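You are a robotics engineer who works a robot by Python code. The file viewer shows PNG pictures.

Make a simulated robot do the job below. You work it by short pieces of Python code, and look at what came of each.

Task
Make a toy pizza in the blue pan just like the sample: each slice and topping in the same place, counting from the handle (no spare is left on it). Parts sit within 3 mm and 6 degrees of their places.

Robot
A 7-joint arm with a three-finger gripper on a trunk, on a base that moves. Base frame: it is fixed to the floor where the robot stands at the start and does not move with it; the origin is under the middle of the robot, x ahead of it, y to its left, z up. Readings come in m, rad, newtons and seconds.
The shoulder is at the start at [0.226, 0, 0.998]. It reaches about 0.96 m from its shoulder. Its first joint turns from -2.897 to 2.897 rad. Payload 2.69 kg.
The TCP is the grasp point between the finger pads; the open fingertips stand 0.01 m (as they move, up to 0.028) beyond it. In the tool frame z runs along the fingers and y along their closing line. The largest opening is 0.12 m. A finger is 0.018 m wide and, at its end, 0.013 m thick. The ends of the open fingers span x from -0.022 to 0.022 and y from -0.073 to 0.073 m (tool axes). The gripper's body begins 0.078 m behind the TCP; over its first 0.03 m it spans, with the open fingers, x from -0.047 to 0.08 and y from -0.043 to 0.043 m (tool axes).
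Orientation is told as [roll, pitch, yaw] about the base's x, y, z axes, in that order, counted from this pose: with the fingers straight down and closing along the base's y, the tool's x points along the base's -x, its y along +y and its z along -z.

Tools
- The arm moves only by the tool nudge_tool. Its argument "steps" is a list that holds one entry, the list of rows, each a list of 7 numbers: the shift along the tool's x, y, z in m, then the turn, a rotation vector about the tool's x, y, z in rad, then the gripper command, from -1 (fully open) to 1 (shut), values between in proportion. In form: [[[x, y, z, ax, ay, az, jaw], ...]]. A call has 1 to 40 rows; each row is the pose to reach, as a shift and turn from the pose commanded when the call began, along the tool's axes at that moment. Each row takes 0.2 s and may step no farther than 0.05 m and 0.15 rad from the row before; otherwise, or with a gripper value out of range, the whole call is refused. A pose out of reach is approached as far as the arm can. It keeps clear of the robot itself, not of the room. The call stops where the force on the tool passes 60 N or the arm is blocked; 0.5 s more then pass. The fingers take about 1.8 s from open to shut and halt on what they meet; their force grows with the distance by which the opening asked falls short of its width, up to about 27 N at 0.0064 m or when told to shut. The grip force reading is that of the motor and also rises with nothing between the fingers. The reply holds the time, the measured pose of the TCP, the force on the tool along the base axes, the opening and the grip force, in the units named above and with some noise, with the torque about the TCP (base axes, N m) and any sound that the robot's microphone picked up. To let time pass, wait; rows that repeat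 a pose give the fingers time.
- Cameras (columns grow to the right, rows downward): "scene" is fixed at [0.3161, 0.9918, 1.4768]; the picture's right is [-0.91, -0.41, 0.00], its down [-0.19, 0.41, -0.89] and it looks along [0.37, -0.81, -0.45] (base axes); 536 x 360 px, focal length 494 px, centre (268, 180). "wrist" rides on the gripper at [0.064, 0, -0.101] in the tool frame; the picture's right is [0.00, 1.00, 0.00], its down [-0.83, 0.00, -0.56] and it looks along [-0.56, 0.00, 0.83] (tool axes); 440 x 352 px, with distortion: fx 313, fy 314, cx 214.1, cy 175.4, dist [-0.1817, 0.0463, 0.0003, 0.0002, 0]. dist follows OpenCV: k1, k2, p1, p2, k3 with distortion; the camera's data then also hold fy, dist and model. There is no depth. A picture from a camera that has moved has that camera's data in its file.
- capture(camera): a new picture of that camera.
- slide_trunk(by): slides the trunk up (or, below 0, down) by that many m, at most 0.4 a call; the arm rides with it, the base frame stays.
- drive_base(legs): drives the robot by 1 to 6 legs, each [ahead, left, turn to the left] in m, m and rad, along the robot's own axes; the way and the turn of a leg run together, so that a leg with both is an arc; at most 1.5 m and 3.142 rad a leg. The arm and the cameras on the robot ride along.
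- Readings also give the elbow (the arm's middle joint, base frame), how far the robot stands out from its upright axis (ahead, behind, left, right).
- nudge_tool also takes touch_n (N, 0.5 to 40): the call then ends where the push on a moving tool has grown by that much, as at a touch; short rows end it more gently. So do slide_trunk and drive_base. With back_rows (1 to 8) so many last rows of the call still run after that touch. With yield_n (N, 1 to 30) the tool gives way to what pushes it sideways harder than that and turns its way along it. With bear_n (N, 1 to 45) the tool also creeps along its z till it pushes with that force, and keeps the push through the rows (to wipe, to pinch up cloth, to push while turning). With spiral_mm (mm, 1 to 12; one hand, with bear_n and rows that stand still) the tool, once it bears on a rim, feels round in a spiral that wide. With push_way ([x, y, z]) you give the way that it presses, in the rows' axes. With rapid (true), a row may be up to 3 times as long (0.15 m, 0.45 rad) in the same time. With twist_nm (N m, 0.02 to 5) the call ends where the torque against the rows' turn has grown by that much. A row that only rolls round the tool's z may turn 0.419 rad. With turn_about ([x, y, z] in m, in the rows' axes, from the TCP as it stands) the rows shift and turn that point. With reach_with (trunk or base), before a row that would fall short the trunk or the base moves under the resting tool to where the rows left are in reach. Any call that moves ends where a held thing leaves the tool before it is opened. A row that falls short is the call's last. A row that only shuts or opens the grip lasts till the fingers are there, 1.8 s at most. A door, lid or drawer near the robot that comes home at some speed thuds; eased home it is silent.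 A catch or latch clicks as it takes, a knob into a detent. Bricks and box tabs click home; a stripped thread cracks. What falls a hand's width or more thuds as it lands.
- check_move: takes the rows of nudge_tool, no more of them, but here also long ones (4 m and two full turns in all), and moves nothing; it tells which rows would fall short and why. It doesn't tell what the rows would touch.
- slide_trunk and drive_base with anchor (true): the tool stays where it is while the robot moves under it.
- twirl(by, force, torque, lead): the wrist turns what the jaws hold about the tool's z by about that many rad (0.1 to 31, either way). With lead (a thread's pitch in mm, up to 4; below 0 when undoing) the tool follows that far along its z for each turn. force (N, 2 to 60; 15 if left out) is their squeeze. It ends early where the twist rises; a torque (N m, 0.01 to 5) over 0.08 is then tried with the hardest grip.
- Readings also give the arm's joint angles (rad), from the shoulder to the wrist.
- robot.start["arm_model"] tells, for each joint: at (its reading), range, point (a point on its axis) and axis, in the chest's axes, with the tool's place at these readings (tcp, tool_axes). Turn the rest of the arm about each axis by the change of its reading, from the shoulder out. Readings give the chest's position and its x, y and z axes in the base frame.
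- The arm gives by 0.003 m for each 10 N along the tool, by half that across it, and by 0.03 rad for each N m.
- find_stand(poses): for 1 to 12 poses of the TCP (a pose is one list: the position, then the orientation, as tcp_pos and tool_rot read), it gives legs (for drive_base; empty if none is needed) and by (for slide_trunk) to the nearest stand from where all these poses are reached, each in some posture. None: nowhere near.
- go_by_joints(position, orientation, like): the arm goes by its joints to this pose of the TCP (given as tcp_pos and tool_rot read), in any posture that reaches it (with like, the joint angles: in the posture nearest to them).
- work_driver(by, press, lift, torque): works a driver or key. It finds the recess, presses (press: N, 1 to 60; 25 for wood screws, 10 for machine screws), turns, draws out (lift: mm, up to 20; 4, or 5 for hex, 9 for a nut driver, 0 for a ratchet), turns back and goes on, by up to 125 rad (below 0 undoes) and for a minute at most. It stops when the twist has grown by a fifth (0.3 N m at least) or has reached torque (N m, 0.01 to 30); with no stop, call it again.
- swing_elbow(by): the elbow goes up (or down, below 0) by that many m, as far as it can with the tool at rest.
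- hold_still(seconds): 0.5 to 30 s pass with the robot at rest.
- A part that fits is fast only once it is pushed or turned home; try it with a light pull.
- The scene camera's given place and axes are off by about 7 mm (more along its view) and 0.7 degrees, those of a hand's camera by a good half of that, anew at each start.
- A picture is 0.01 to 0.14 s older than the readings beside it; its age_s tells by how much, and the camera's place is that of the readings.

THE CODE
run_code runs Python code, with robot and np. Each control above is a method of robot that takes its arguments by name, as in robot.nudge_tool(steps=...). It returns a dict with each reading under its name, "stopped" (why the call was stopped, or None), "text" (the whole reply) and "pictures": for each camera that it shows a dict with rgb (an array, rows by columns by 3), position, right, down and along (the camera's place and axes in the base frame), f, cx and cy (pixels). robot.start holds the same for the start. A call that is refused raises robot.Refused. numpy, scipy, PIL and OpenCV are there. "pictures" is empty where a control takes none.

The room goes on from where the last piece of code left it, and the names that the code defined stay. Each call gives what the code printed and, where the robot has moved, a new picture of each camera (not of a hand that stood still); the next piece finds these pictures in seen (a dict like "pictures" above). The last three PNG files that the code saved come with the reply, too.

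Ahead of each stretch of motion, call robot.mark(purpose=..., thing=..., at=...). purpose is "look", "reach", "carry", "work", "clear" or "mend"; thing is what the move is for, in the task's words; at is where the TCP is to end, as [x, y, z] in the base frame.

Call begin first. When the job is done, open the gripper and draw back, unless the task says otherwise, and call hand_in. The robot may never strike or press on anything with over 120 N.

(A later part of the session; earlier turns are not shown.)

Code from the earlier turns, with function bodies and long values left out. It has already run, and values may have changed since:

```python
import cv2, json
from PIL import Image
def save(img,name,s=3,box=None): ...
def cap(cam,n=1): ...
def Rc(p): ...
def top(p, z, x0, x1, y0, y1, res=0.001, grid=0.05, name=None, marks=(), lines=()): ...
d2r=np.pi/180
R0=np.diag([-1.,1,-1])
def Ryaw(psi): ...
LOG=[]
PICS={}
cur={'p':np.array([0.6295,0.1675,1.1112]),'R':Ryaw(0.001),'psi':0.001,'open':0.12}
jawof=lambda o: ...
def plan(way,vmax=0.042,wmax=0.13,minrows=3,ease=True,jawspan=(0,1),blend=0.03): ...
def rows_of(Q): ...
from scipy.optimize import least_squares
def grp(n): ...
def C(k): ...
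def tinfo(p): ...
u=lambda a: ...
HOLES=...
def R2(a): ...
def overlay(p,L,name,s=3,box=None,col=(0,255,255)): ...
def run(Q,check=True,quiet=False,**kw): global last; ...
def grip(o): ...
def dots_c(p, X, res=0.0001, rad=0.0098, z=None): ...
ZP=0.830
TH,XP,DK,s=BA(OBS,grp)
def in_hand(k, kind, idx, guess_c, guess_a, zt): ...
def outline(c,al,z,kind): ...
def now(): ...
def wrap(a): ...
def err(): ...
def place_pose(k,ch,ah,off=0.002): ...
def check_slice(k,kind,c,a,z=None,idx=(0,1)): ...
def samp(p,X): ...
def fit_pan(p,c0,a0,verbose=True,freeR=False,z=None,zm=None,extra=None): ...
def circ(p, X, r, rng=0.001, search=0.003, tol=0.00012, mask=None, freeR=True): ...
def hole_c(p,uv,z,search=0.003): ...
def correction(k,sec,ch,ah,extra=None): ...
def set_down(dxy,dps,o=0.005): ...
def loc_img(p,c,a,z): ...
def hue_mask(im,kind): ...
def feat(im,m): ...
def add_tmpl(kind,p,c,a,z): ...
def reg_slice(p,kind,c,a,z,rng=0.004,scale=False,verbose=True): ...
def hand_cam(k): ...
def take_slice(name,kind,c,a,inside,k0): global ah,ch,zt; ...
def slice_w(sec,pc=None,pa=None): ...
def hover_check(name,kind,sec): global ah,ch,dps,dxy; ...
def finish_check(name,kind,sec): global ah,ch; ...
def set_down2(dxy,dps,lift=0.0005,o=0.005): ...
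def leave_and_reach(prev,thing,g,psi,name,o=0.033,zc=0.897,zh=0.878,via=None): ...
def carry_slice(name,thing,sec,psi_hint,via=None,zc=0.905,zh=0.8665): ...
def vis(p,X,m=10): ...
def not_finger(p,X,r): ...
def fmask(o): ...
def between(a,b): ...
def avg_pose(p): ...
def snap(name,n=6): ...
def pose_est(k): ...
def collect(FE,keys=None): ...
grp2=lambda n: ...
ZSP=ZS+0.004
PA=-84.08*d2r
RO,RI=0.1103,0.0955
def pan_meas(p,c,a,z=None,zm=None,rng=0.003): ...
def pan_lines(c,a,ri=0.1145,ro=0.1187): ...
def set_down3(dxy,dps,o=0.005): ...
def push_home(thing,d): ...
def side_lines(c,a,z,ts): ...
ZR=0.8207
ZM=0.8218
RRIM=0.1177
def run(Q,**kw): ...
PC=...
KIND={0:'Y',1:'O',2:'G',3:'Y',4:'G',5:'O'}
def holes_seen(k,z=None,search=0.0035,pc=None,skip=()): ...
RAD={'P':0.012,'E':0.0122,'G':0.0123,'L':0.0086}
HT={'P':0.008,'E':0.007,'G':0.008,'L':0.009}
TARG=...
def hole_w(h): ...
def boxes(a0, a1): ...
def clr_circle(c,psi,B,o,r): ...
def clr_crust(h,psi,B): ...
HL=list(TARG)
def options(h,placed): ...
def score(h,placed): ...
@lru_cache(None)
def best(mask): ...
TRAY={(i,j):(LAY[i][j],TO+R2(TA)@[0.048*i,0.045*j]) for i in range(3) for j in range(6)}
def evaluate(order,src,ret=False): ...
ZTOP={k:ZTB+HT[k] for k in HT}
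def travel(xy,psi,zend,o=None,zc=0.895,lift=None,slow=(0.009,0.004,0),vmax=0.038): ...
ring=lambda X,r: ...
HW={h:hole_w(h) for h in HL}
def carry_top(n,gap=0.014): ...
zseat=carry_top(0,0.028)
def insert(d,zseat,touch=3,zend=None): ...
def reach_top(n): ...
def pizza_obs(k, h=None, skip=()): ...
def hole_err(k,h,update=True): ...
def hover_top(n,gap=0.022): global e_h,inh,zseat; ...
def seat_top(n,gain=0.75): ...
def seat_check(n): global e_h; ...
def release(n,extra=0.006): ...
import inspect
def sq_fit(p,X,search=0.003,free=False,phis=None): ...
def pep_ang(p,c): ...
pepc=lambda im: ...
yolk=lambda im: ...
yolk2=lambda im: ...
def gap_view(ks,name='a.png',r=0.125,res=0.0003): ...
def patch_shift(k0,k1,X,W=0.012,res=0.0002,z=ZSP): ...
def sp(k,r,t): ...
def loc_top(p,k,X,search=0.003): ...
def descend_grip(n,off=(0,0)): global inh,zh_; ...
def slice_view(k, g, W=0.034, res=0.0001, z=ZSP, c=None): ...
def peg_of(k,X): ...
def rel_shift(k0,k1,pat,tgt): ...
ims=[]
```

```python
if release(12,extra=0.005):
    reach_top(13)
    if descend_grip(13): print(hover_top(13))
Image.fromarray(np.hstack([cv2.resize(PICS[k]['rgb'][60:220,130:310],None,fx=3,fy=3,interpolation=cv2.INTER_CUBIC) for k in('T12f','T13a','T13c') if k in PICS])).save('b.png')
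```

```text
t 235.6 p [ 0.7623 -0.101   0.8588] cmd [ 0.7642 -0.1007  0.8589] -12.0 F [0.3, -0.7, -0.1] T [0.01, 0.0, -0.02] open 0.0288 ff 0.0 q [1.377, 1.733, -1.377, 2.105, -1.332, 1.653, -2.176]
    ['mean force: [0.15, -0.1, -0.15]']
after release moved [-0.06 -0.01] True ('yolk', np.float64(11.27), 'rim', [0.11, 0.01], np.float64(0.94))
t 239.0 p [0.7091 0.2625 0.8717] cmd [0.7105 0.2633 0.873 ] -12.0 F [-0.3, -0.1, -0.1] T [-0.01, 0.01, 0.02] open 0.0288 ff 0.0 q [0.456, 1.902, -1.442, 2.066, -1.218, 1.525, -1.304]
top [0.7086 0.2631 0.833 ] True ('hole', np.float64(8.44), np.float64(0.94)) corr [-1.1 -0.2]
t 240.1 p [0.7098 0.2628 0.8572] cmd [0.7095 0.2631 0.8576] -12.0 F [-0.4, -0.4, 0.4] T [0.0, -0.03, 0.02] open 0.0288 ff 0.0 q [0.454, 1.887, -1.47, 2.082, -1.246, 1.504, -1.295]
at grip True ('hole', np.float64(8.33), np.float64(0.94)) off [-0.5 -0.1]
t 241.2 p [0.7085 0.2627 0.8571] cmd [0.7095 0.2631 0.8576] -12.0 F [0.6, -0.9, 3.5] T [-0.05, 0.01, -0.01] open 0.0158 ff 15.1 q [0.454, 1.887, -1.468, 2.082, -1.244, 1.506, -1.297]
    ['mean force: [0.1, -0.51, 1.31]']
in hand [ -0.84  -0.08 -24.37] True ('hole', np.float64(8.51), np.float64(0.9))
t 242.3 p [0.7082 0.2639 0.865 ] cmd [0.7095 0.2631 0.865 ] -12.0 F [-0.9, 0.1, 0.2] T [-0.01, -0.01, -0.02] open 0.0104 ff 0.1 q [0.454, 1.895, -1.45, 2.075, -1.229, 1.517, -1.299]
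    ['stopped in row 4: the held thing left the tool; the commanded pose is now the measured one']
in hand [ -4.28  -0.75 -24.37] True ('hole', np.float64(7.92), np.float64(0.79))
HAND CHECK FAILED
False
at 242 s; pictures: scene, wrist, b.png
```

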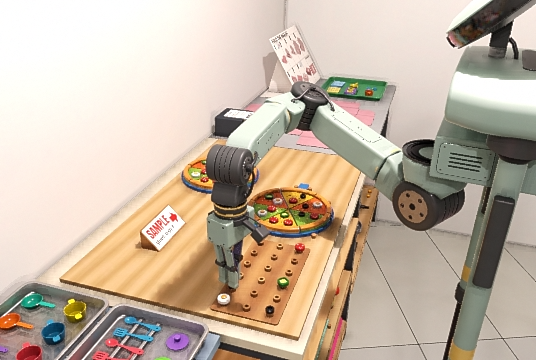

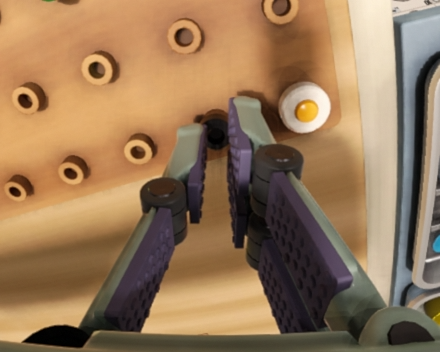

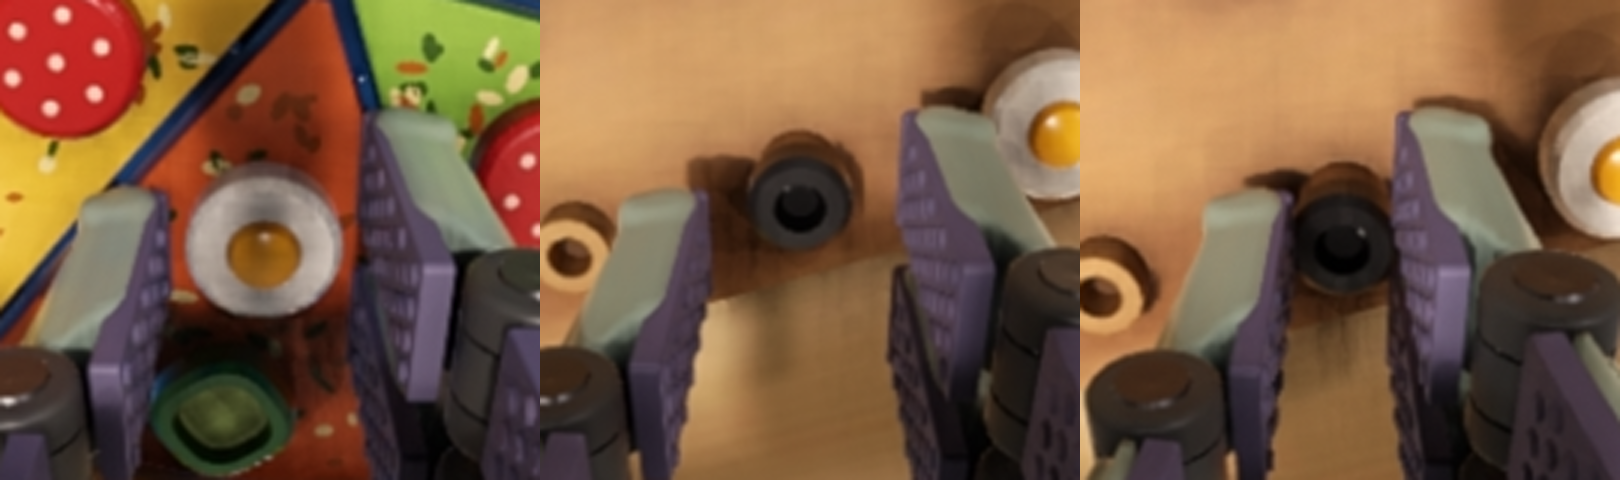

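```python
print(last['text']); print(cur)
print([ (r['time_s'],np.round(np.array(r['tool_rot'])/d2r,2).tolist()) for r in LOG[-8:]])
print(tinfo(PICS['T13d']))
X=np.r_[TRAY[(2,4)][1],ZTOP['L']]
for k in('T13a','T13b','T13c','T13d'): print(k,loc_top(C(k),'L',X))
Image.fromarray(np.hstack([(255*(cv2.resize(PICS[k]['rgb'][90:180,170:270],None,fx=5,fy=5,interpolation=cv2.INTER_CUBIC)/255.)**.6).astype(np.uint8) for k in('T13b','T13c','T13d')])).save('a.png')
```

```text
time_s: 242.3
tcp_pos: [0.7082, 0.2639, 0.865]
tool_rot: [-0.001, 0.001, -0.213]
ft_force: [-0.9, 0.1, 0.2]
wrist_torque: [-0.01, -0.01, -0.02]
opening: 0.0104
finger_force: 0.1
joint angles: [0.454, 1.895, -1.45, 2.075, -1.229, 1.517, -1.299]
elbow: [0.6947, -0.0975, 1.1109]
joints allow a turn about the tool's z of: [4.363, -1.745]
trunk travel left (down, up): [-0.568, 0.045]
robot x, y, heading: [0.1481, 0.0169, 0.001]
stands out: [0.631, 0.306, 0.306, 0.306]
chest position: [0.2768, 0.019, 0.9916]
chest axes: [[1.0, 0.0001, 0.0001], [-0.0001, 1.0, 0.0], [-0.0001, 0.0, 1.0]]
stopped in row 4: the held thing left the tool; the commanded pose is now the measured one
{'p': array([0.7095, 0.2631, 0.865 ]), 'R': array([[-0.9781,  0.2079,  0.    ],
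       [ 0.2079,  0.9781,  0.    ],
       [ 0.    ,  0.    , -1.    ]]), 'psi': np.float64(-0.2094395102393197), 'open': np.float64(0.0117)}
[(229.0, [0.06, 0.06, -12.2]), (232.5, [-0.06, 0.06, -12.2]), (235.1, [0.06, 0.06, -12.32]), (235.6, [0.06, 0.06, -12.32]), (239.0, [-0.06, 0.06, -12.32]), (240.1, [0.06, 0.06, -12.32]), (241.2, [-0.06, 0.06, -12.2]), (242.3, [-0.06, 0.06, -12.2])]
(array([0.708 , 0.2639, 0.8655]), array([ -0.0758,   0.0738, -12.181 ]))
T13a (array([0.7086, 0.2631, 0.833 ]), np.True_, ('hole', np.float64(8.44), np.float64(0.94)))
T13b (array([0.7089, 0.2634, 0.833 ]), np.True_, ('hole', np.float64(8.33), np.float64(0.96)))
T13c (array([0.708 , 0.2631, 0.833 ]), np.True_, ('hole', np.float64(8.49), np.float64(0.92)))
T13d (array([0.7076, 0.2633, 0.833 ]), np.True_, ('hole', np.float64(8.45), np.float64(0.83)))
at 242 s; pictures: a.png
```

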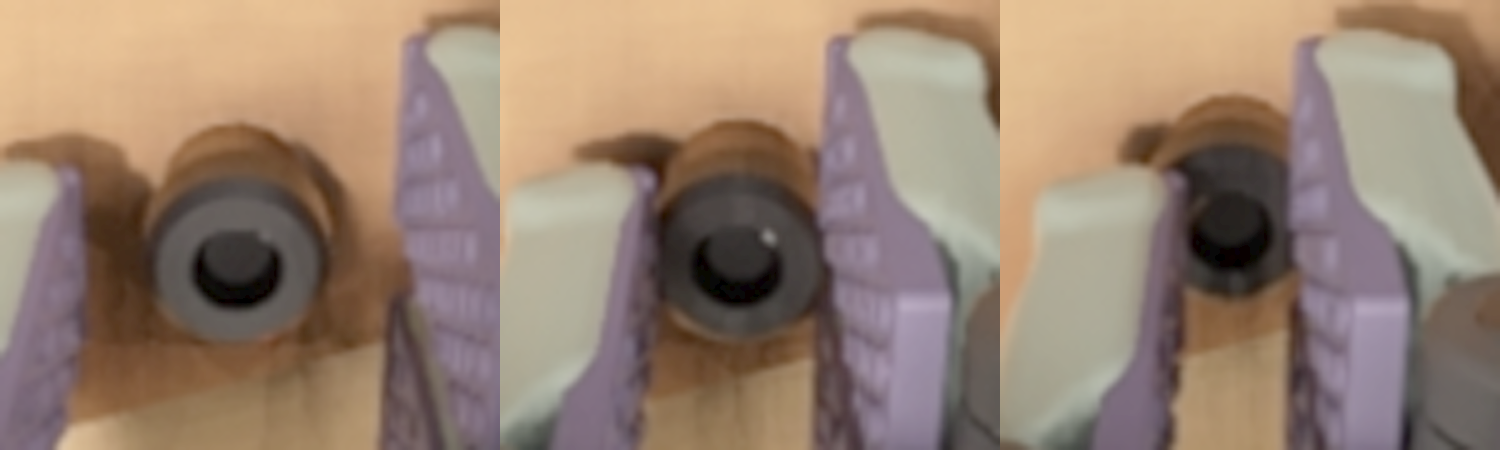

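```python
for s in 'abcd': PICS['T13'+s+'0']=PICS['T13'+s]; DK['T13'+s+'0']=np.zeros(6)
robot.mark(purpose='mend',thing='olive topping',at=[0.7080,0.2633,0.8546])
grip(0.026)
xy=cur['p'][:2]+[-0.0002,-0.0005]; z0=cur['p'][2]; zg=z0-0.0105
run([[xy[0],xy[1],z0+(zg-z0)*f,cur['psi'],cur['open']] for f in(0.25,0.65,0.92,1.0)])
snap('T13b',3); X2,ok,info=loc_top(C('T13b'),'L',X); d=R2(-cur['psi'])@(X2[:2]-pose_est('T13b')[:2]); print('at grip',ok,info,'off',np.round(d*1e3,1),pose_est('T13b'))
if ok and np.linalg.norm(d)<0.002:
    grip(2*RAD['L']-0.0055); snap('T13c',3)
    zh_=ZTOP['L']-(0.5*(pose_est('T13b')[2]+pose_est('T13c')[2])+cur['p'][2]-0.0003)/2
    inh,ok,info=loc_top(hand_cam('T13c'),'L',[0,0,zh_]); print('in hand',np.round(inh*1e3,2),ok,info)
Image.fromarray(np.hstack([(255*(cv2.resize(PICS[k]['rgb'][90:180,170:270],None,fx=5,fy=5,interpolation=cv2.INTER_CUBIC)/255.)**.6).astype(np.uint8) for k in('T13b','T13c')])).save('a.png')
```

```text
t 242.8 p [0.7082 0.2639 0.8651] cmd [0.7095 0.2631 0.865 ] -12.0 F [-0.6, -0.1, 0.0] T [0.02, -0.01, 0.01] open 0.0254 ff 0.1 q [0.454, 1.895, -1.45, 2.075, -1.229, 1.517, -1.299]
    ['mean force: [-0.03, 0.05, -0.24]']
t 243.8 p [0.7081 0.263  0.8554] cmd [0.7093 0.2626 0.8545] -12.0 F [-0.3, -0.1, 1.0] T [-0.01, 0.01, 0.01] open 0.0254 ff 0.1 q [0.454, 1.883, -1.471, 2.086, -1.25, 1.503, -1.293]
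at grip True ('hole', np.float64(8.37), np.float64(1.0)) off [-0.6 -0.3] [0.709  0.2628 0.855 ]
t 245.0 p [0.7076 0.2627 0.8554] cmd [0.7093 0.2626 0.8545] -12.0 F [-0.2, 0.1, 0.1] T [-0.01, 0.03, 0.05] open 0.0173 ff 15.6 q [0.454, 1.883, -1.471, 2.087, -1.25, 1.503, -1.293]
    ['mean force: [-0.07, 0.19, 0.02]']
in hand [  0.25   0.14 -21.6 ] True ('hole', np.float64(8.47), np.float64(0.94))
at 245 s; pictures: scene, wrist, a.png
```

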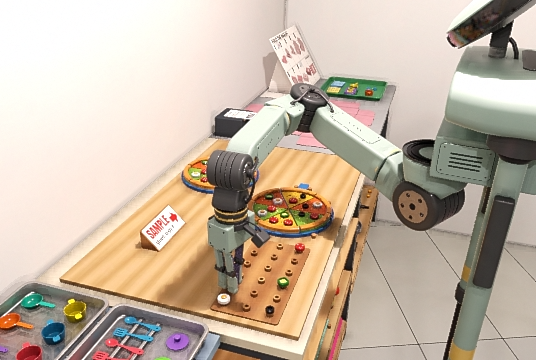

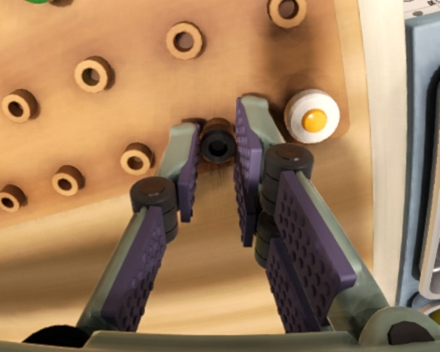

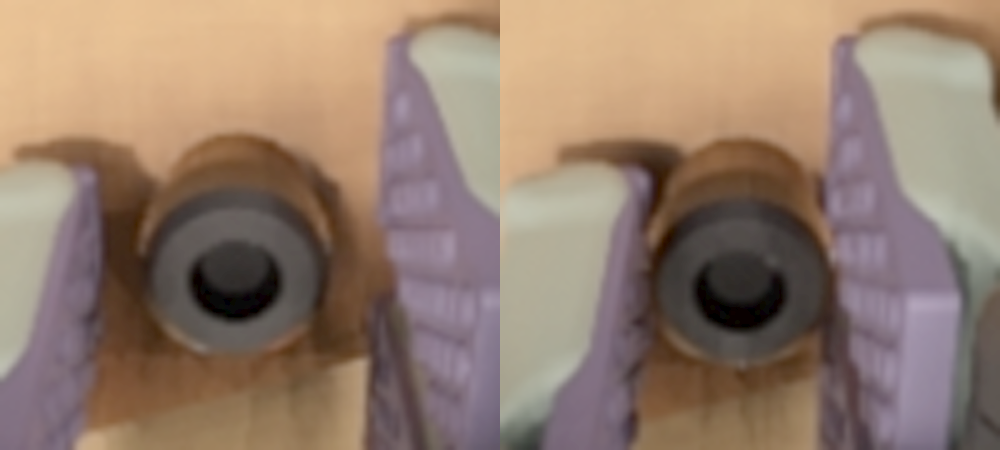

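```python
print(hover_top(13), zseat)
X=np.r_[HW[(0,1)],ZSP]; print(circ(C('T13d'),X,0.0039))
Image.fromarray(np.hstack([(255*(slice_view(k,(0,1),W=0.03)/255.)**.7).astype(np.uint8) for k in('T13d','T11e')])).save('b.png')
```

```text
t 248.9 p [ 0.7491 -0.1521  0.8825] cmd [ 0.751  -0.1542  0.8795] -48.0 F [-0.2, 0.3, -0.9] T [-0.01, 0.04, -0.02] open 0.0173 ff 16.7 q [1.487, 1.73, -1.318, 2.065, -1.311, 1.719, -1.686]
in hand [  0.28   0.15 -21.6 ] True ('hole', np.float64(8.59), np.float64(0.9))
no holes
False 0.857504950647596
(array([ 0.7501, -0.1542,  0.8269]), array([217.4344, 120.4412]), np.float64(0.007895112513795708), np.float64(0.6666666666666666))
at 249 s; pictures: scene, wrist, a.png, b.png
```

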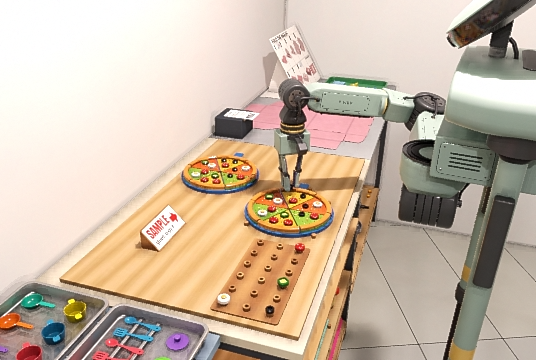

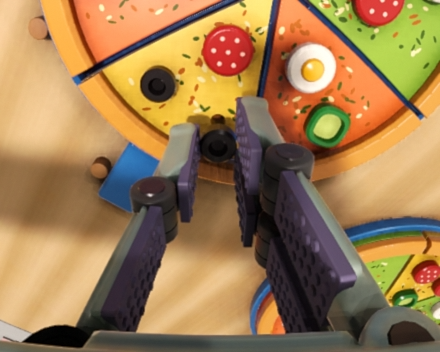

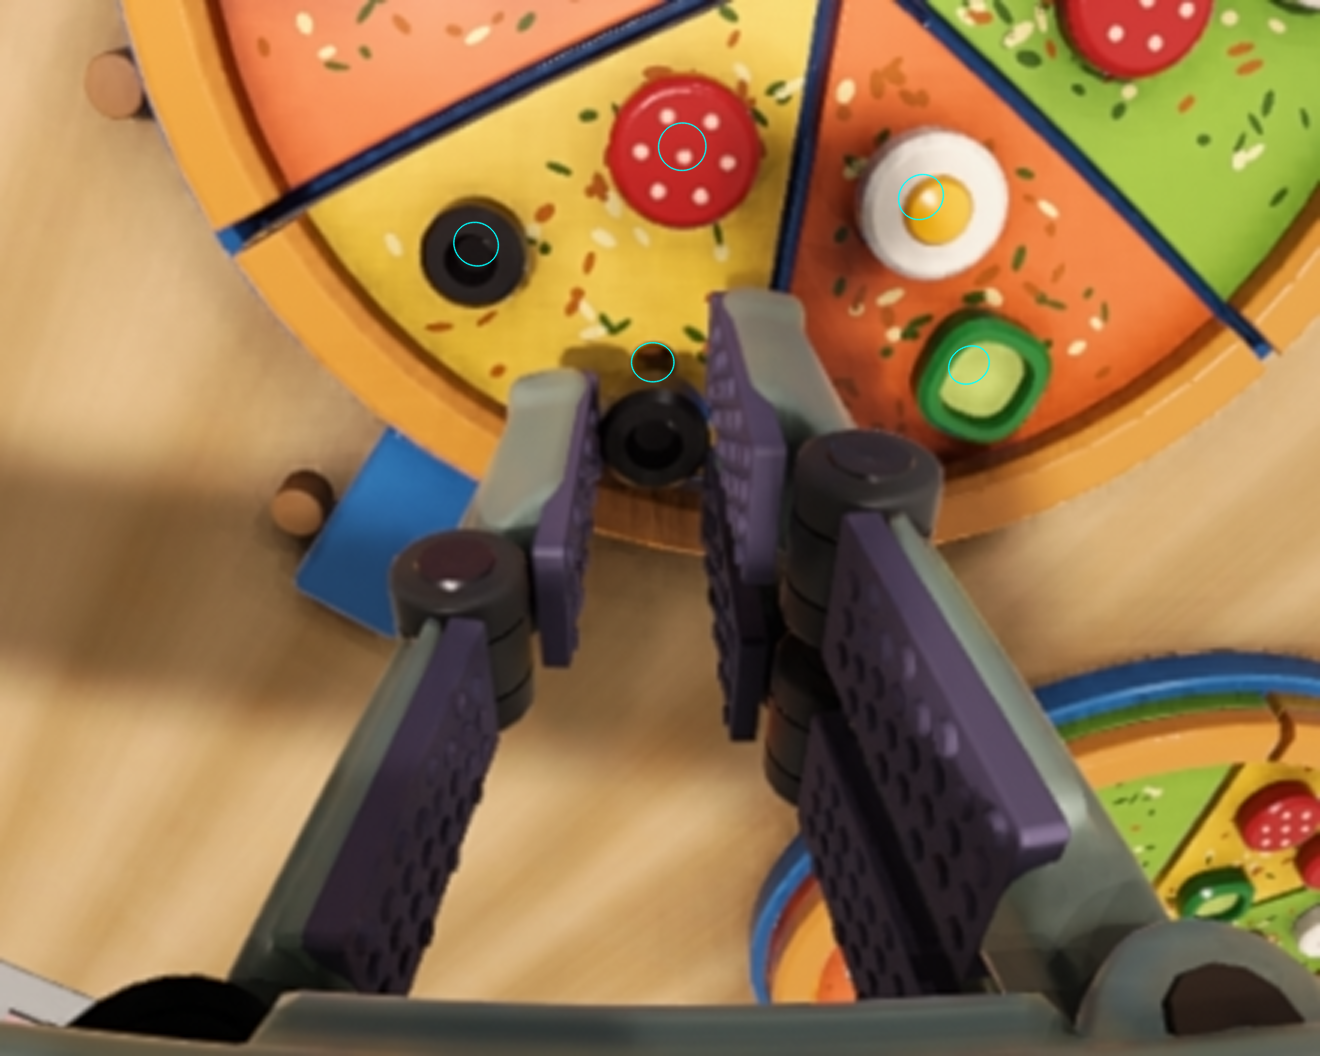

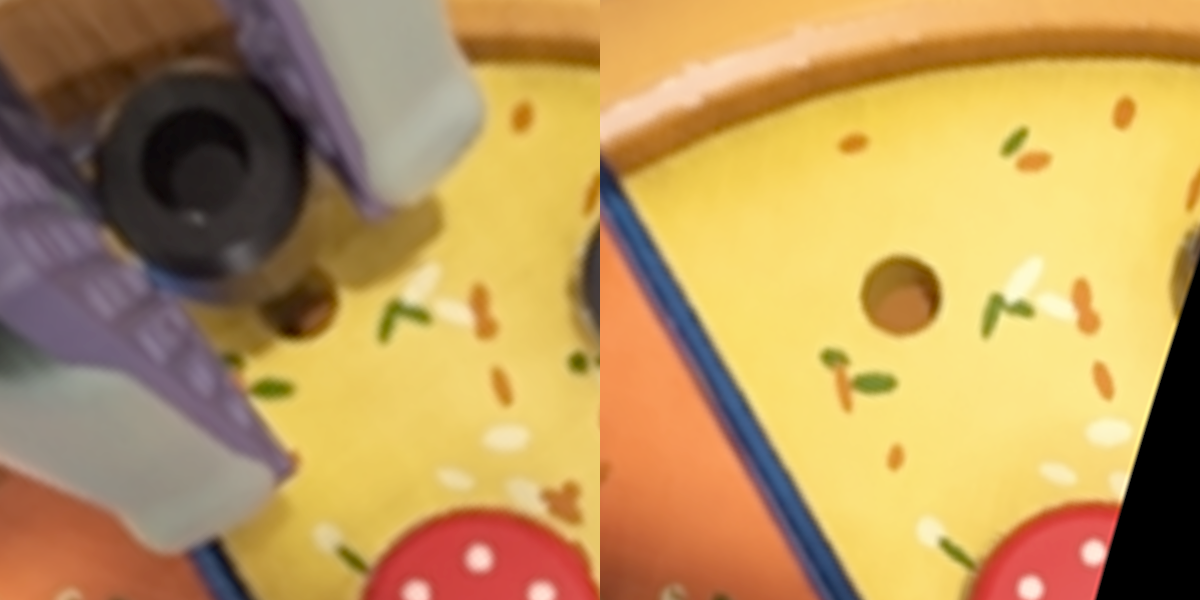

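```python
o=circ(C('T13d'),np.r_[HW[(0,1)],ZSP],0.0039); pg=peg_of('T13d',inh); e=o[0][:2]-pg; print('hole-peg',e*1e3,'hand frame',R2(-cur['psi'])@e*1e3,pose_est('T13d'),PICS['T13d']['tcp'])
def scale_vs(k0,k1,pat):
    D=[]
    for s,r,t in pat:
        X=sp(s,r,t)
        try:
            sh,cc=patch_shift(k0,k1,X,W=0.006)
            if cc>0.85: D.append((X,sh))
        except Exception: pass
    c=np.mean([d[0] for d in D],0); A=[];b=[]
    for X,sh in D:
        x,y=X-c; A+=[[1,0,x,-y],[0,1,y,x]]; b+=list(sh)
    v=np.linalg.lstsq(np.array(A),np.array(b),rcond=None)[0]; H=C(k1)['position'][2]-ZSP
    print(k0,len(D),'scale',round(v[2],4),'-> height over-read mm',round(v[2]*H*1e3,2),'rms',round(np.std(np.array(A)@v-b)*1e3,2))
pat=[(0,.073,.006),(0,.062,.0),(0,.09,-.012),(0,.055,-.015),(0,.05,.016),(0,.022,0),(2,.066,-.012),(2,.082,-.012),(2,.04,-.013),(2,.03,-.005)]
for k in('T11e','T11e0','T11d','T12e','T12d'): scale_vs(k,'T13d',pat)
```

```text
hole-peg [ 1.0875 -1.022 ] hand frame [1.4872 0.1243] [ 0.7488 -0.153   0.8825] [ 0.7491 -0.1521  0.8825]
T11e 4 scale 0.0026 -> height over-read mm 0.41 rms 0.03
T11e0 4 scale 0.0077 -> height over-read mm 1.23 rms 0.04
T11d 3 scale 0.0118 -> height over-read mm 1.88 rms 0.03
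T12e 4 scale 0.0081 -> height over-read mm 1.28 rms 0.03
T12d 6 scale -0.0028 -> height over-read mm -0.45 rms 0.12
at 249 s; pictures: none, as the robot has not moved
```

```python
insert(R2(cur['psi'])@np.array([0.0009,0.0001]),zseat-0.0015,zend=zseat-0.006); print(seat_check(13))
```

```text
t 251.5 p [ 0.7508 -0.1546  0.8593] cmd [ 0.7517 -0.1548  0.8593] -48.0 F [0.4, 0.6, 0.2] T [0.0, 0.03, -0.01] open 0.0173 ff 16.0 q [1.491, 1.702, -1.363, 2.08, -1.354, 1.691, -1.686]
    ["stopped in row 11: the force on the tool changed by as much as was asked; the commanded pose now lies on the row's line, as far along as the tool got"]
above seat mm 1.5
in hand [  0.29   0.13 -21.6 ] True ('hole', np.float64(8.61), np.float64(0.9))
no holes
True
at 252 s; pictures: scene, wrist, b.png
```

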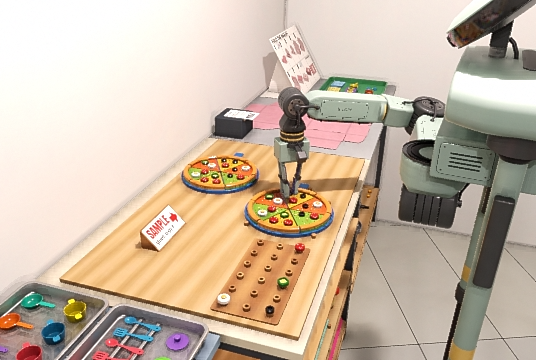

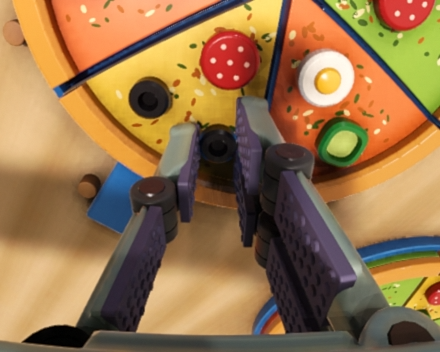

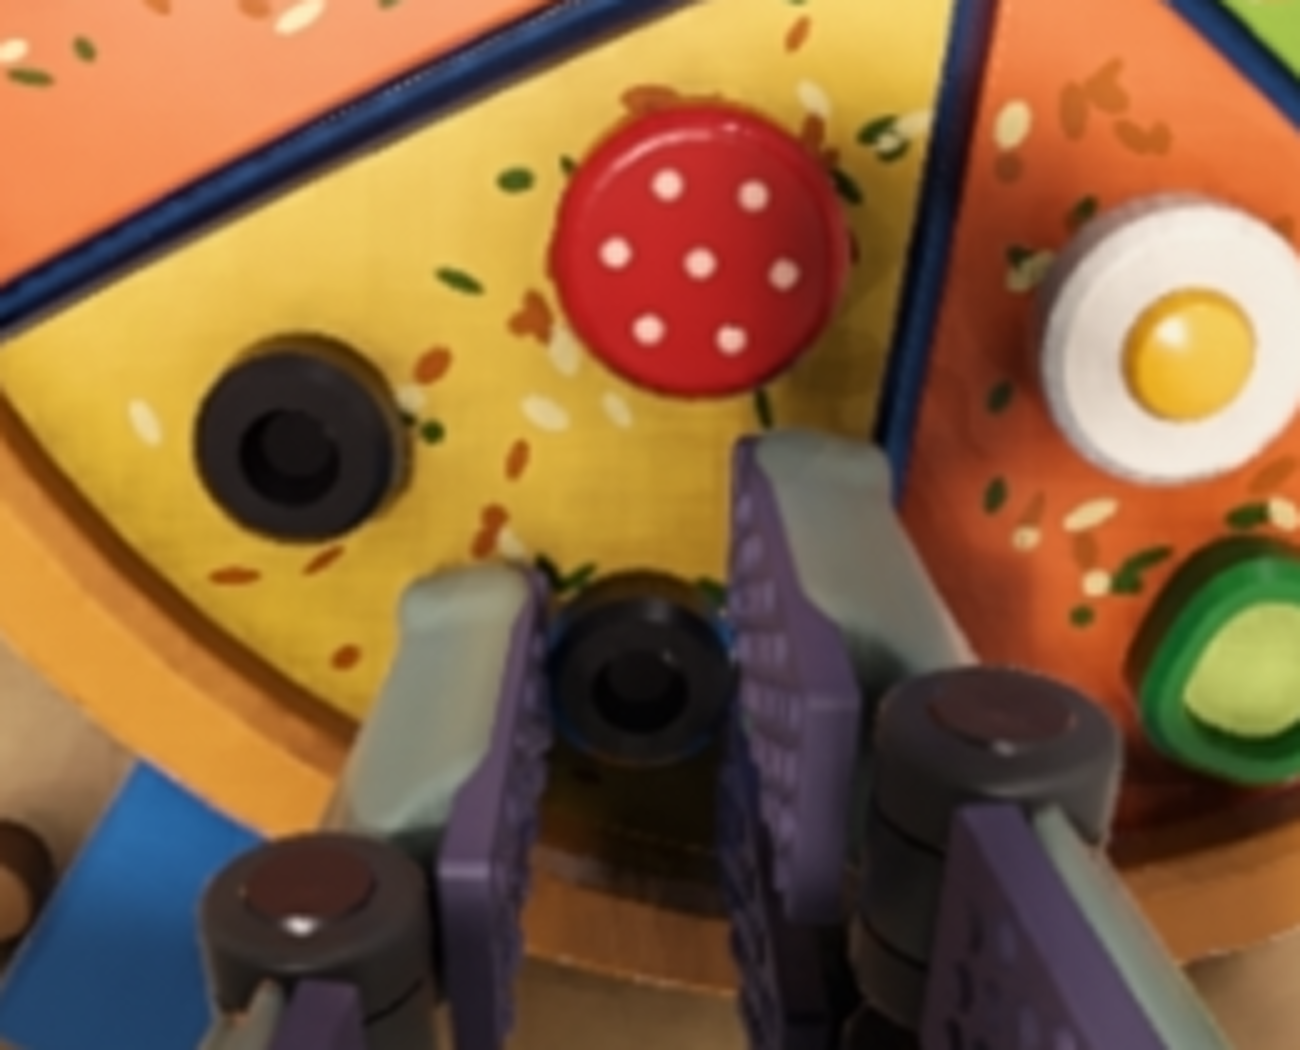

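```python
print(release(13,extra=0.005))
hc=hand_cam('T13f')
def cam_at(p,psi):
    q=dict(hc); Rw=Ryaw(psi)@R0.T; q['position']=np.array(p)+Rw@hc['position']; q['right'],q['down'],q['along']=(Rw@Rc(hc)).T; return q
SCN=np.array([0.99,-0.192])
ims=[]
for p,psi in[([0.645,-0.05,1.05],-22),([0.65,-0.055,1.08],-22)]:
    q=cam_at(p,psi*d2r); q['rgb']=PICS['W2']['rgb'].copy()
    overlay(q,[ring(np.r_[PC,ZSP],0.118),ring(np.r_[SCN,ZSP],0.118)],'t.png',2); ims.append(np.array(Image.open('t.png')))
    Q=plan([([cur['p'][0],cur['p'][1],0.90],cur['psi'],cur['open']),(p,psi*d2r,0.12)]); print(len(Q),robot.check_move(steps=[rows_of(Q)])['text'])
Image.fromarray(np.hstack(ims)).save('a.png'); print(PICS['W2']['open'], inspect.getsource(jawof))
```

```text
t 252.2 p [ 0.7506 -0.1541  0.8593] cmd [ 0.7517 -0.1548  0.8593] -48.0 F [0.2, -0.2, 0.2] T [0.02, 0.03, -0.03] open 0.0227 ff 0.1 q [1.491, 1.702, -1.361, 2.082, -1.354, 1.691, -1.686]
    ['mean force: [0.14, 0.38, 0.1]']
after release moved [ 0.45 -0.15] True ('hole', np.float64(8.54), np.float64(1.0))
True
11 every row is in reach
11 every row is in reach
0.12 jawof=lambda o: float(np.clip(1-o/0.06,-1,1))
at 252 s; pictures: scene, wrist, t.png, a.png
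```

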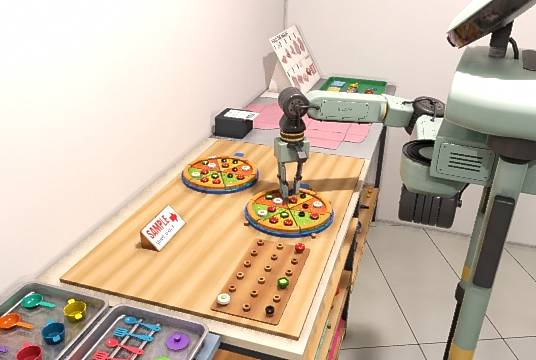

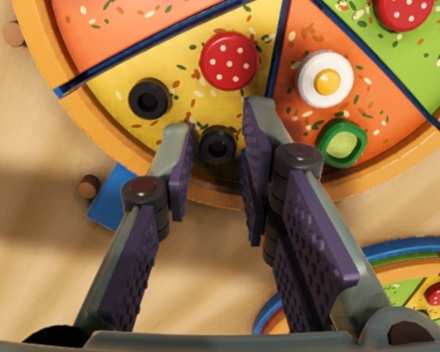

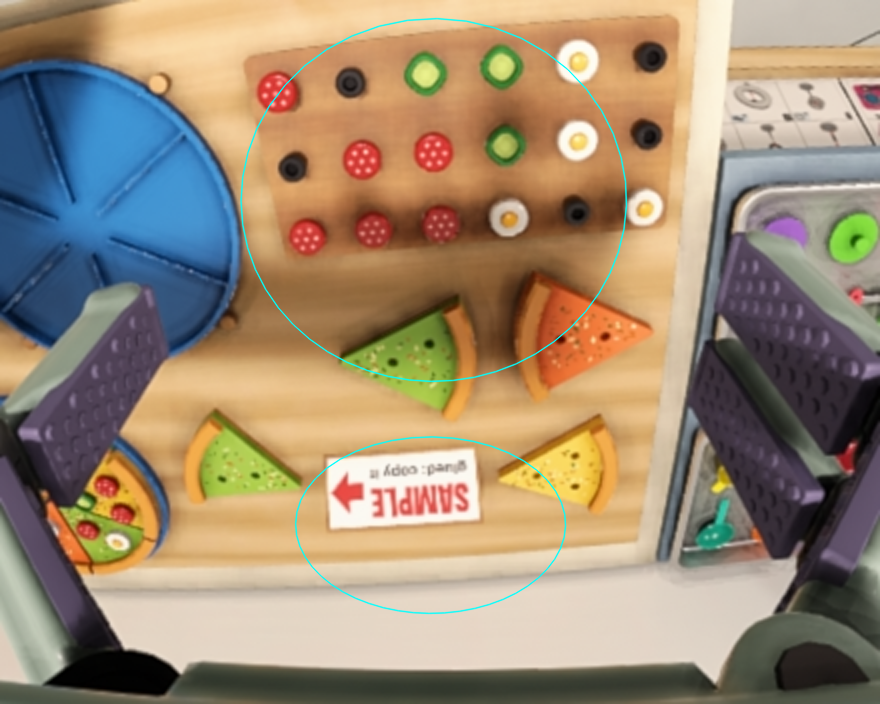

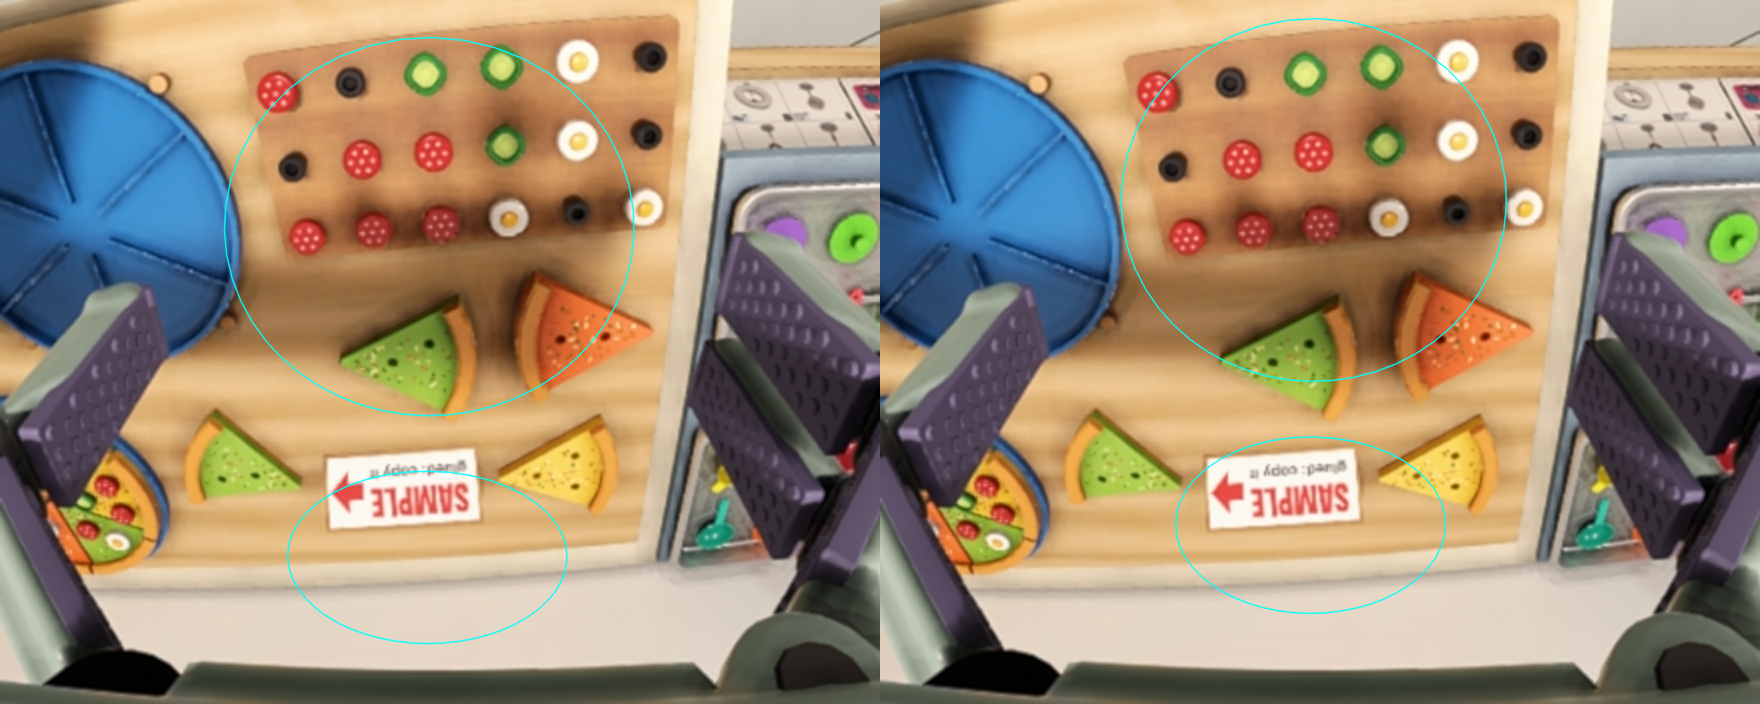

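```python
pe=[0.652,-0.053,1.05]; robot.mark(purpose='clear',thing='toy pizza',at=pe)
p0=cur['p'].copy(); o0=cur['open']
Q0=[[p0[0],p0[1],p0[2]+dz,cur['psi'],o0] for dz in(0.004,0.012)]
cur['p']=np.array(Q0[-1][:3]); Q=plan([([p0[0],p0[1],0.905],cur['psi'],o0),(pe,-22*d2r,0.12)],vmax=0.04,blend=0.016); cur['p']=p0
print(np.round(Q,4))
run(np.r_[Q0,Q]); snap('END',12)
save(PICS['END']['rgb'],'a.png',3)
p=C('END'); z=ZSP+0.004
Image.fromarray(np.hstack([top(p,z,c[0]-.135,c[0]+.135,c[1]-.16,c[1]+.13,0.00035,grid=0)[:770,:828] for c in(PC,SCN)])).save('b.png')
```

```text
[[ 0.7517 -0.1548  0.8806 -0.8378  0.0223]
 [ 0.7497 -0.1528  0.9054 -0.8288  0.0242]
 [ 0.7382 -0.1411  0.9246 -0.7765  0.0355]
 [ 0.7259 -0.1285  0.9425 -0.7204  0.0476]
 [ 0.7136 -0.1159  0.9604 -0.6643  0.0596]
 [ 0.7013 -0.1033  0.9783 -0.6083  0.0717]
 [ 0.6889 -0.0907  0.9962 -0.5522  0.0838]
 [ 0.6766 -0.0782  1.0142 -0.4961  0.0959]
 [ 0.6643 -0.0656  1.0321 -0.44    0.1079]
 [ 0.6551 -0.0561  1.0455 -0.398   0.117 ]
 [ 0.652  -0.053   1.05   -0.384   0.12  ]]
t 255.2 p [ 0.649  -0.0522  1.0489] cmd [ 0.652 -0.053  1.05 ] -22.0 F [-0.3, -1.0, -0.1] T [0.0, 0.01, 0.0] open 0.1197 ff 0.1 q [1.478, 1.937, -0.833, 2.142, -0.827, 1.913, -1.815]
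at 255 s; pictures: scene, wrist, a.png, b.png
```

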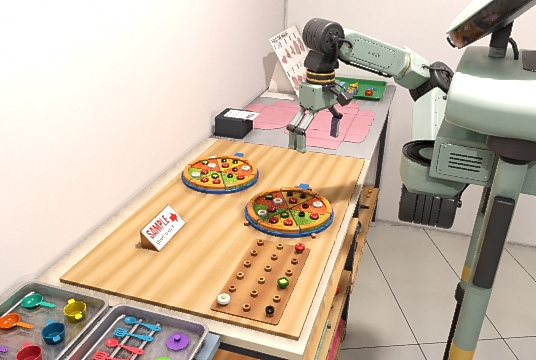

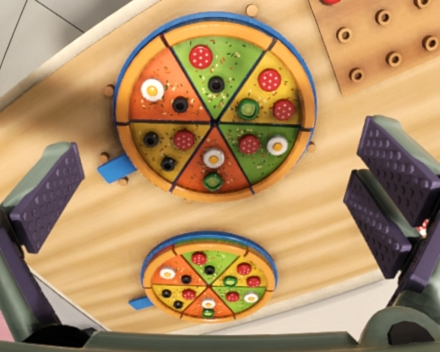

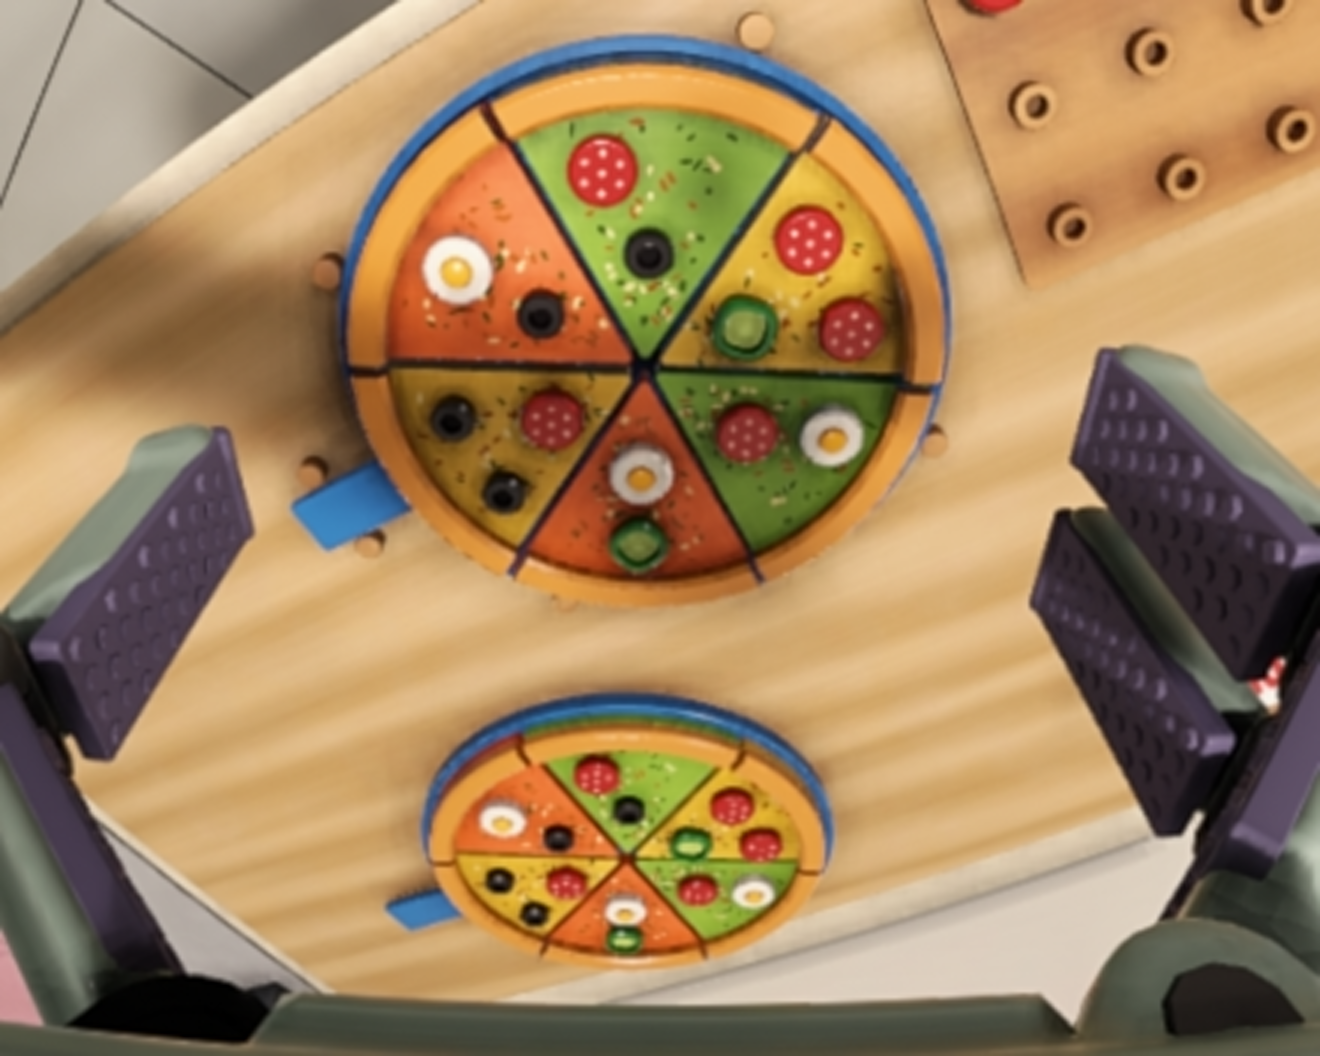

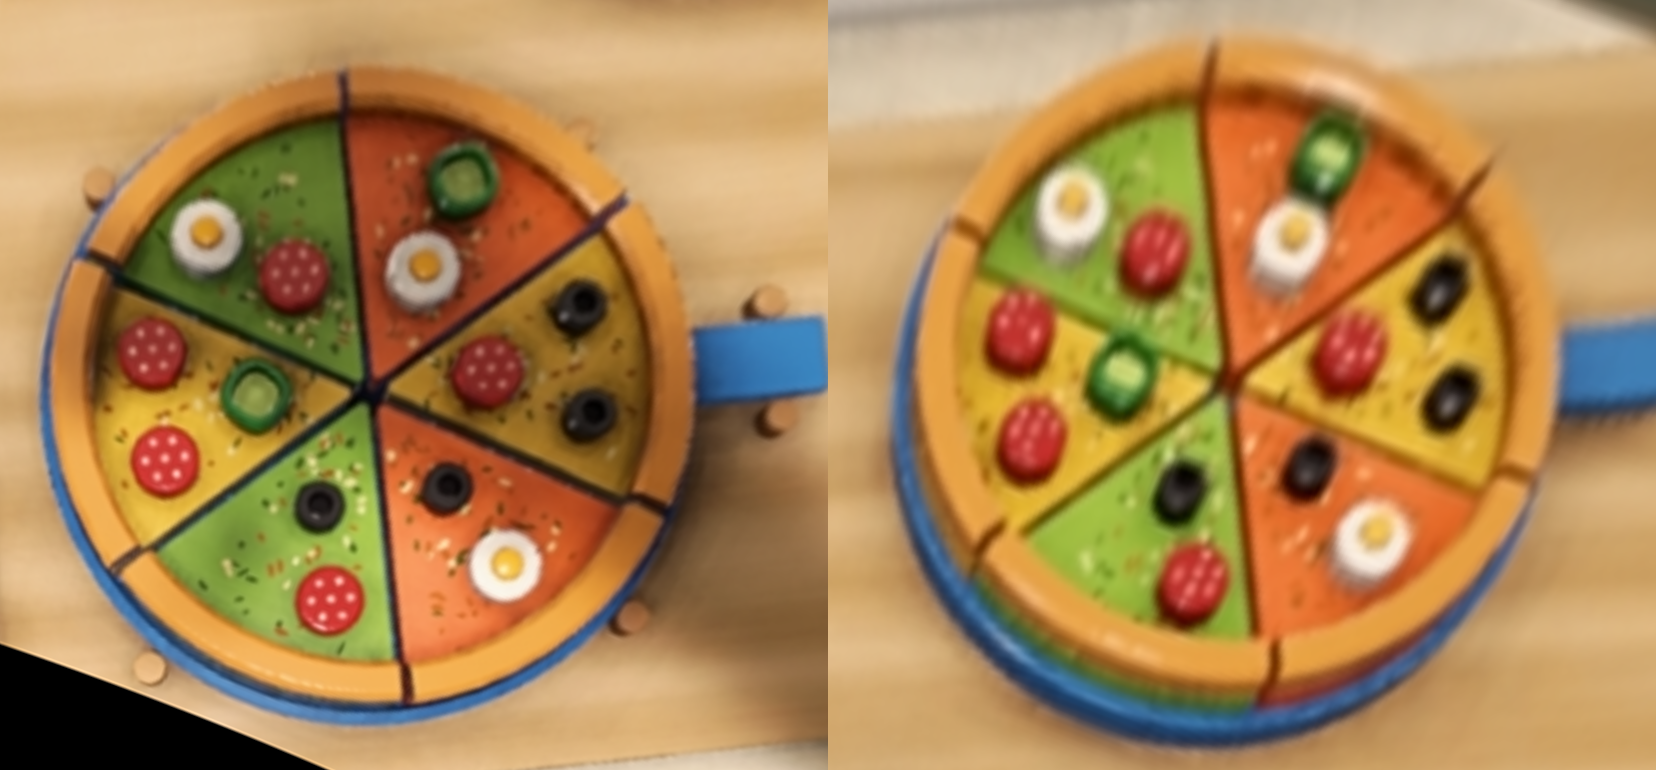

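```python
p=C('END'); p['open']=0.12
def loc2(p,g,X):
    k=TARG[g]
    if k=='P':
        o=dots_c(p,X); return o[0],o[2:]
    if k=='L':
        o=circ(p,X,0.0043,search=0.002); return o[0],(round(o[2]*1e3,2),round(o[3],2))
    o=loc_top(p,k,X); return o[0],o[2]
M={}
sh=dots_c(p,np.r_[HW[(4,1)],ZSP+.008])[0][:2]-HW[(4,1)]
for g in HL:
    M[g]=loc2(p,g,np.r_[HW[g]+sh*.7,ZSP+HT[TARG[g]]])
# pan centre from the outer rim and the pan's six gaps
Mm,Rm=pan_meas(p,PC+sh*.7,PA); print('rim pts',len(Rm))
f=least_squares(lambda x:(np.linalg.norm(Rm-x[:2],axis=1)-x[2])/0.0003,np.r_[PC,RRIM],x_scale=1e-3,loss='soft_l1'); print('rim fit',(f.x[:2]-PC)*1e3,f.x[2],np.std(f.fun)*.3, np.round(np.sort(np.arctan2(*(Rm-PC).T[::-1])/d2r%360)[[0,-1]]))
f2=least_squares(lambda x:(np.linalg.norm(Rm-x[:2],axis=1)-RRIM)/0.0003,PC,x_scale=1e-3,loss='soft_l1'); print('rim fixed R',(f2.x-PC)*1e3)
NOM={g:R2(PA+g[0]*np.pi/3)@HOLES[KIND[g[0]]][g[1]] for g in HL}
cm=np.mean([M[g][0][:2]-HW[g] for g in HL],0); print('common vs map',cm*1e3)
for g in HL:
    e=lambda c:R2(-(PA+g[0]*np.pi/3))@(M[g][0][:2]-c-NOM[g])*1e3
    print(g,TARG[g],'vs map centre',np.round(e(PC+cm),1),'vs rim',np.round(e(f.x[:2]),1),'vs hole',np.round((M[g][0][:2]-cm-HW[g])*1e3,1),M[g][1])
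overlay(p,[ring(np.r_[PC+cm+NOM[g],ZSP+HT[TARG[g]]],RAD[TARG[g]]) for g in HL]+[ring(np.r_[f.x[:2],ZM],f.x[2])],'a.png',6,(100,0,330,215))
sc=cap('scene',16); save(sc['rgb'],'b.png',8,(170,140,345,245))
```

```text
rim pts 26
rim fit [ 0.4109 -0.2976] 0.11820531124360106 0.12203814074048044 [ 87. 234.]
rim fixed R [-0.3438  0.0139]
common vs map [-0.2619 -0.2934]
(0, 0) P vs map centre [1.7 0.7] vs rim [1.6 0. ] vs hole [ 0.5 -1.1] (np.float64(35.0), np.float64(6.83), np.float64(30.8))
(0, 1) L vs map centre [1.7 0.4] vs rim [ 1.7 -0.3] vs hole [ 0.1 -1. ] (np.float64(7.57), np.float64(0.69))
(0, 2) L vs map centre [1.2 0.7] vs rim [1.1 0.1] vs hole [ 0.4 -0.5] (np.float64(7.88), np.float64(0.68))
(1, 0) E vs map centre [0.5 0.4] vs rim [-0.1  0.2] vs hole [0.1 0. ] ('yolk', np.float64(11.12), 'rim', [-0.03, 0.13], np.float64(0.5))
(1, 1) G vs map centre [0.1 0.8] vs rim [-0.5  0.5] vs hole [-0.2  0.5] ('floor', np.float64(16.07), np.float64(56.9))
(2, 0) P vs map centre [ 0.6 -0. ] vs rim [0.1 0.4] vs hole [0.4 0.1] (np.float64(35.5), np.float64(6.82), np.float64(28.2))
(2, 1) E vs map centre [1.  0.2] vs rim [0.4 0.6] vs hole [0.6 0.5] ('yolk', np.float64(10.8), 'rim', [0.07, 0.08], np.float64(0.43))
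(3, 0) G vs map centre [ 2.2 -0.3] vs rim [2.3 0.3] vs hole [-0.1  0.8] ('floor', np.float64(16.08), np.float64(8.6))
(3, 1) P vs map centre [ 2.1 -0.2] vs rim [2.1 0.5] vs hole [-0.2  0.6] (np.float64(36.8), np.float64(6.75), np.float64(65.4))
(3, 2) P vs map centre [ 2.5 -0.2] vs rim [2.6 0.5] vs hole [-0.2  1.1] (np.float64(35.6), np.float64(6.89), np.float64(41.4))
(4, 0) L vs map centre [0.2 0.1] vs rim [0.8 0.4] vs hole [-0.2 -0.5] (np.float64(8.5), np.float64(0.74))
(4, 1) P vs map centre [ 0.3 -0.1] vs rim [0.9 0.2] vs hole [-0.2 -0.2] (np.float64(35.3), np.float64(6.79), np.float64(69.7))
(5, 0) L vs map centre [ 1.6 -0.5] vs rim [ 2.1 -0.9] vs hole [-1. -0.] (np.float64(7.96), np.float64(0.72))
(5, 1) E vs map centre [1.  0.4] vs rim [ 1.5 -0. ] vs hole [-0.  -0.3] ('yolk', np.float64(10.01), 'rim', [-0.37, 0.07], np.float64(0.57))
at 255 s; pictures: a.png, b.png
```

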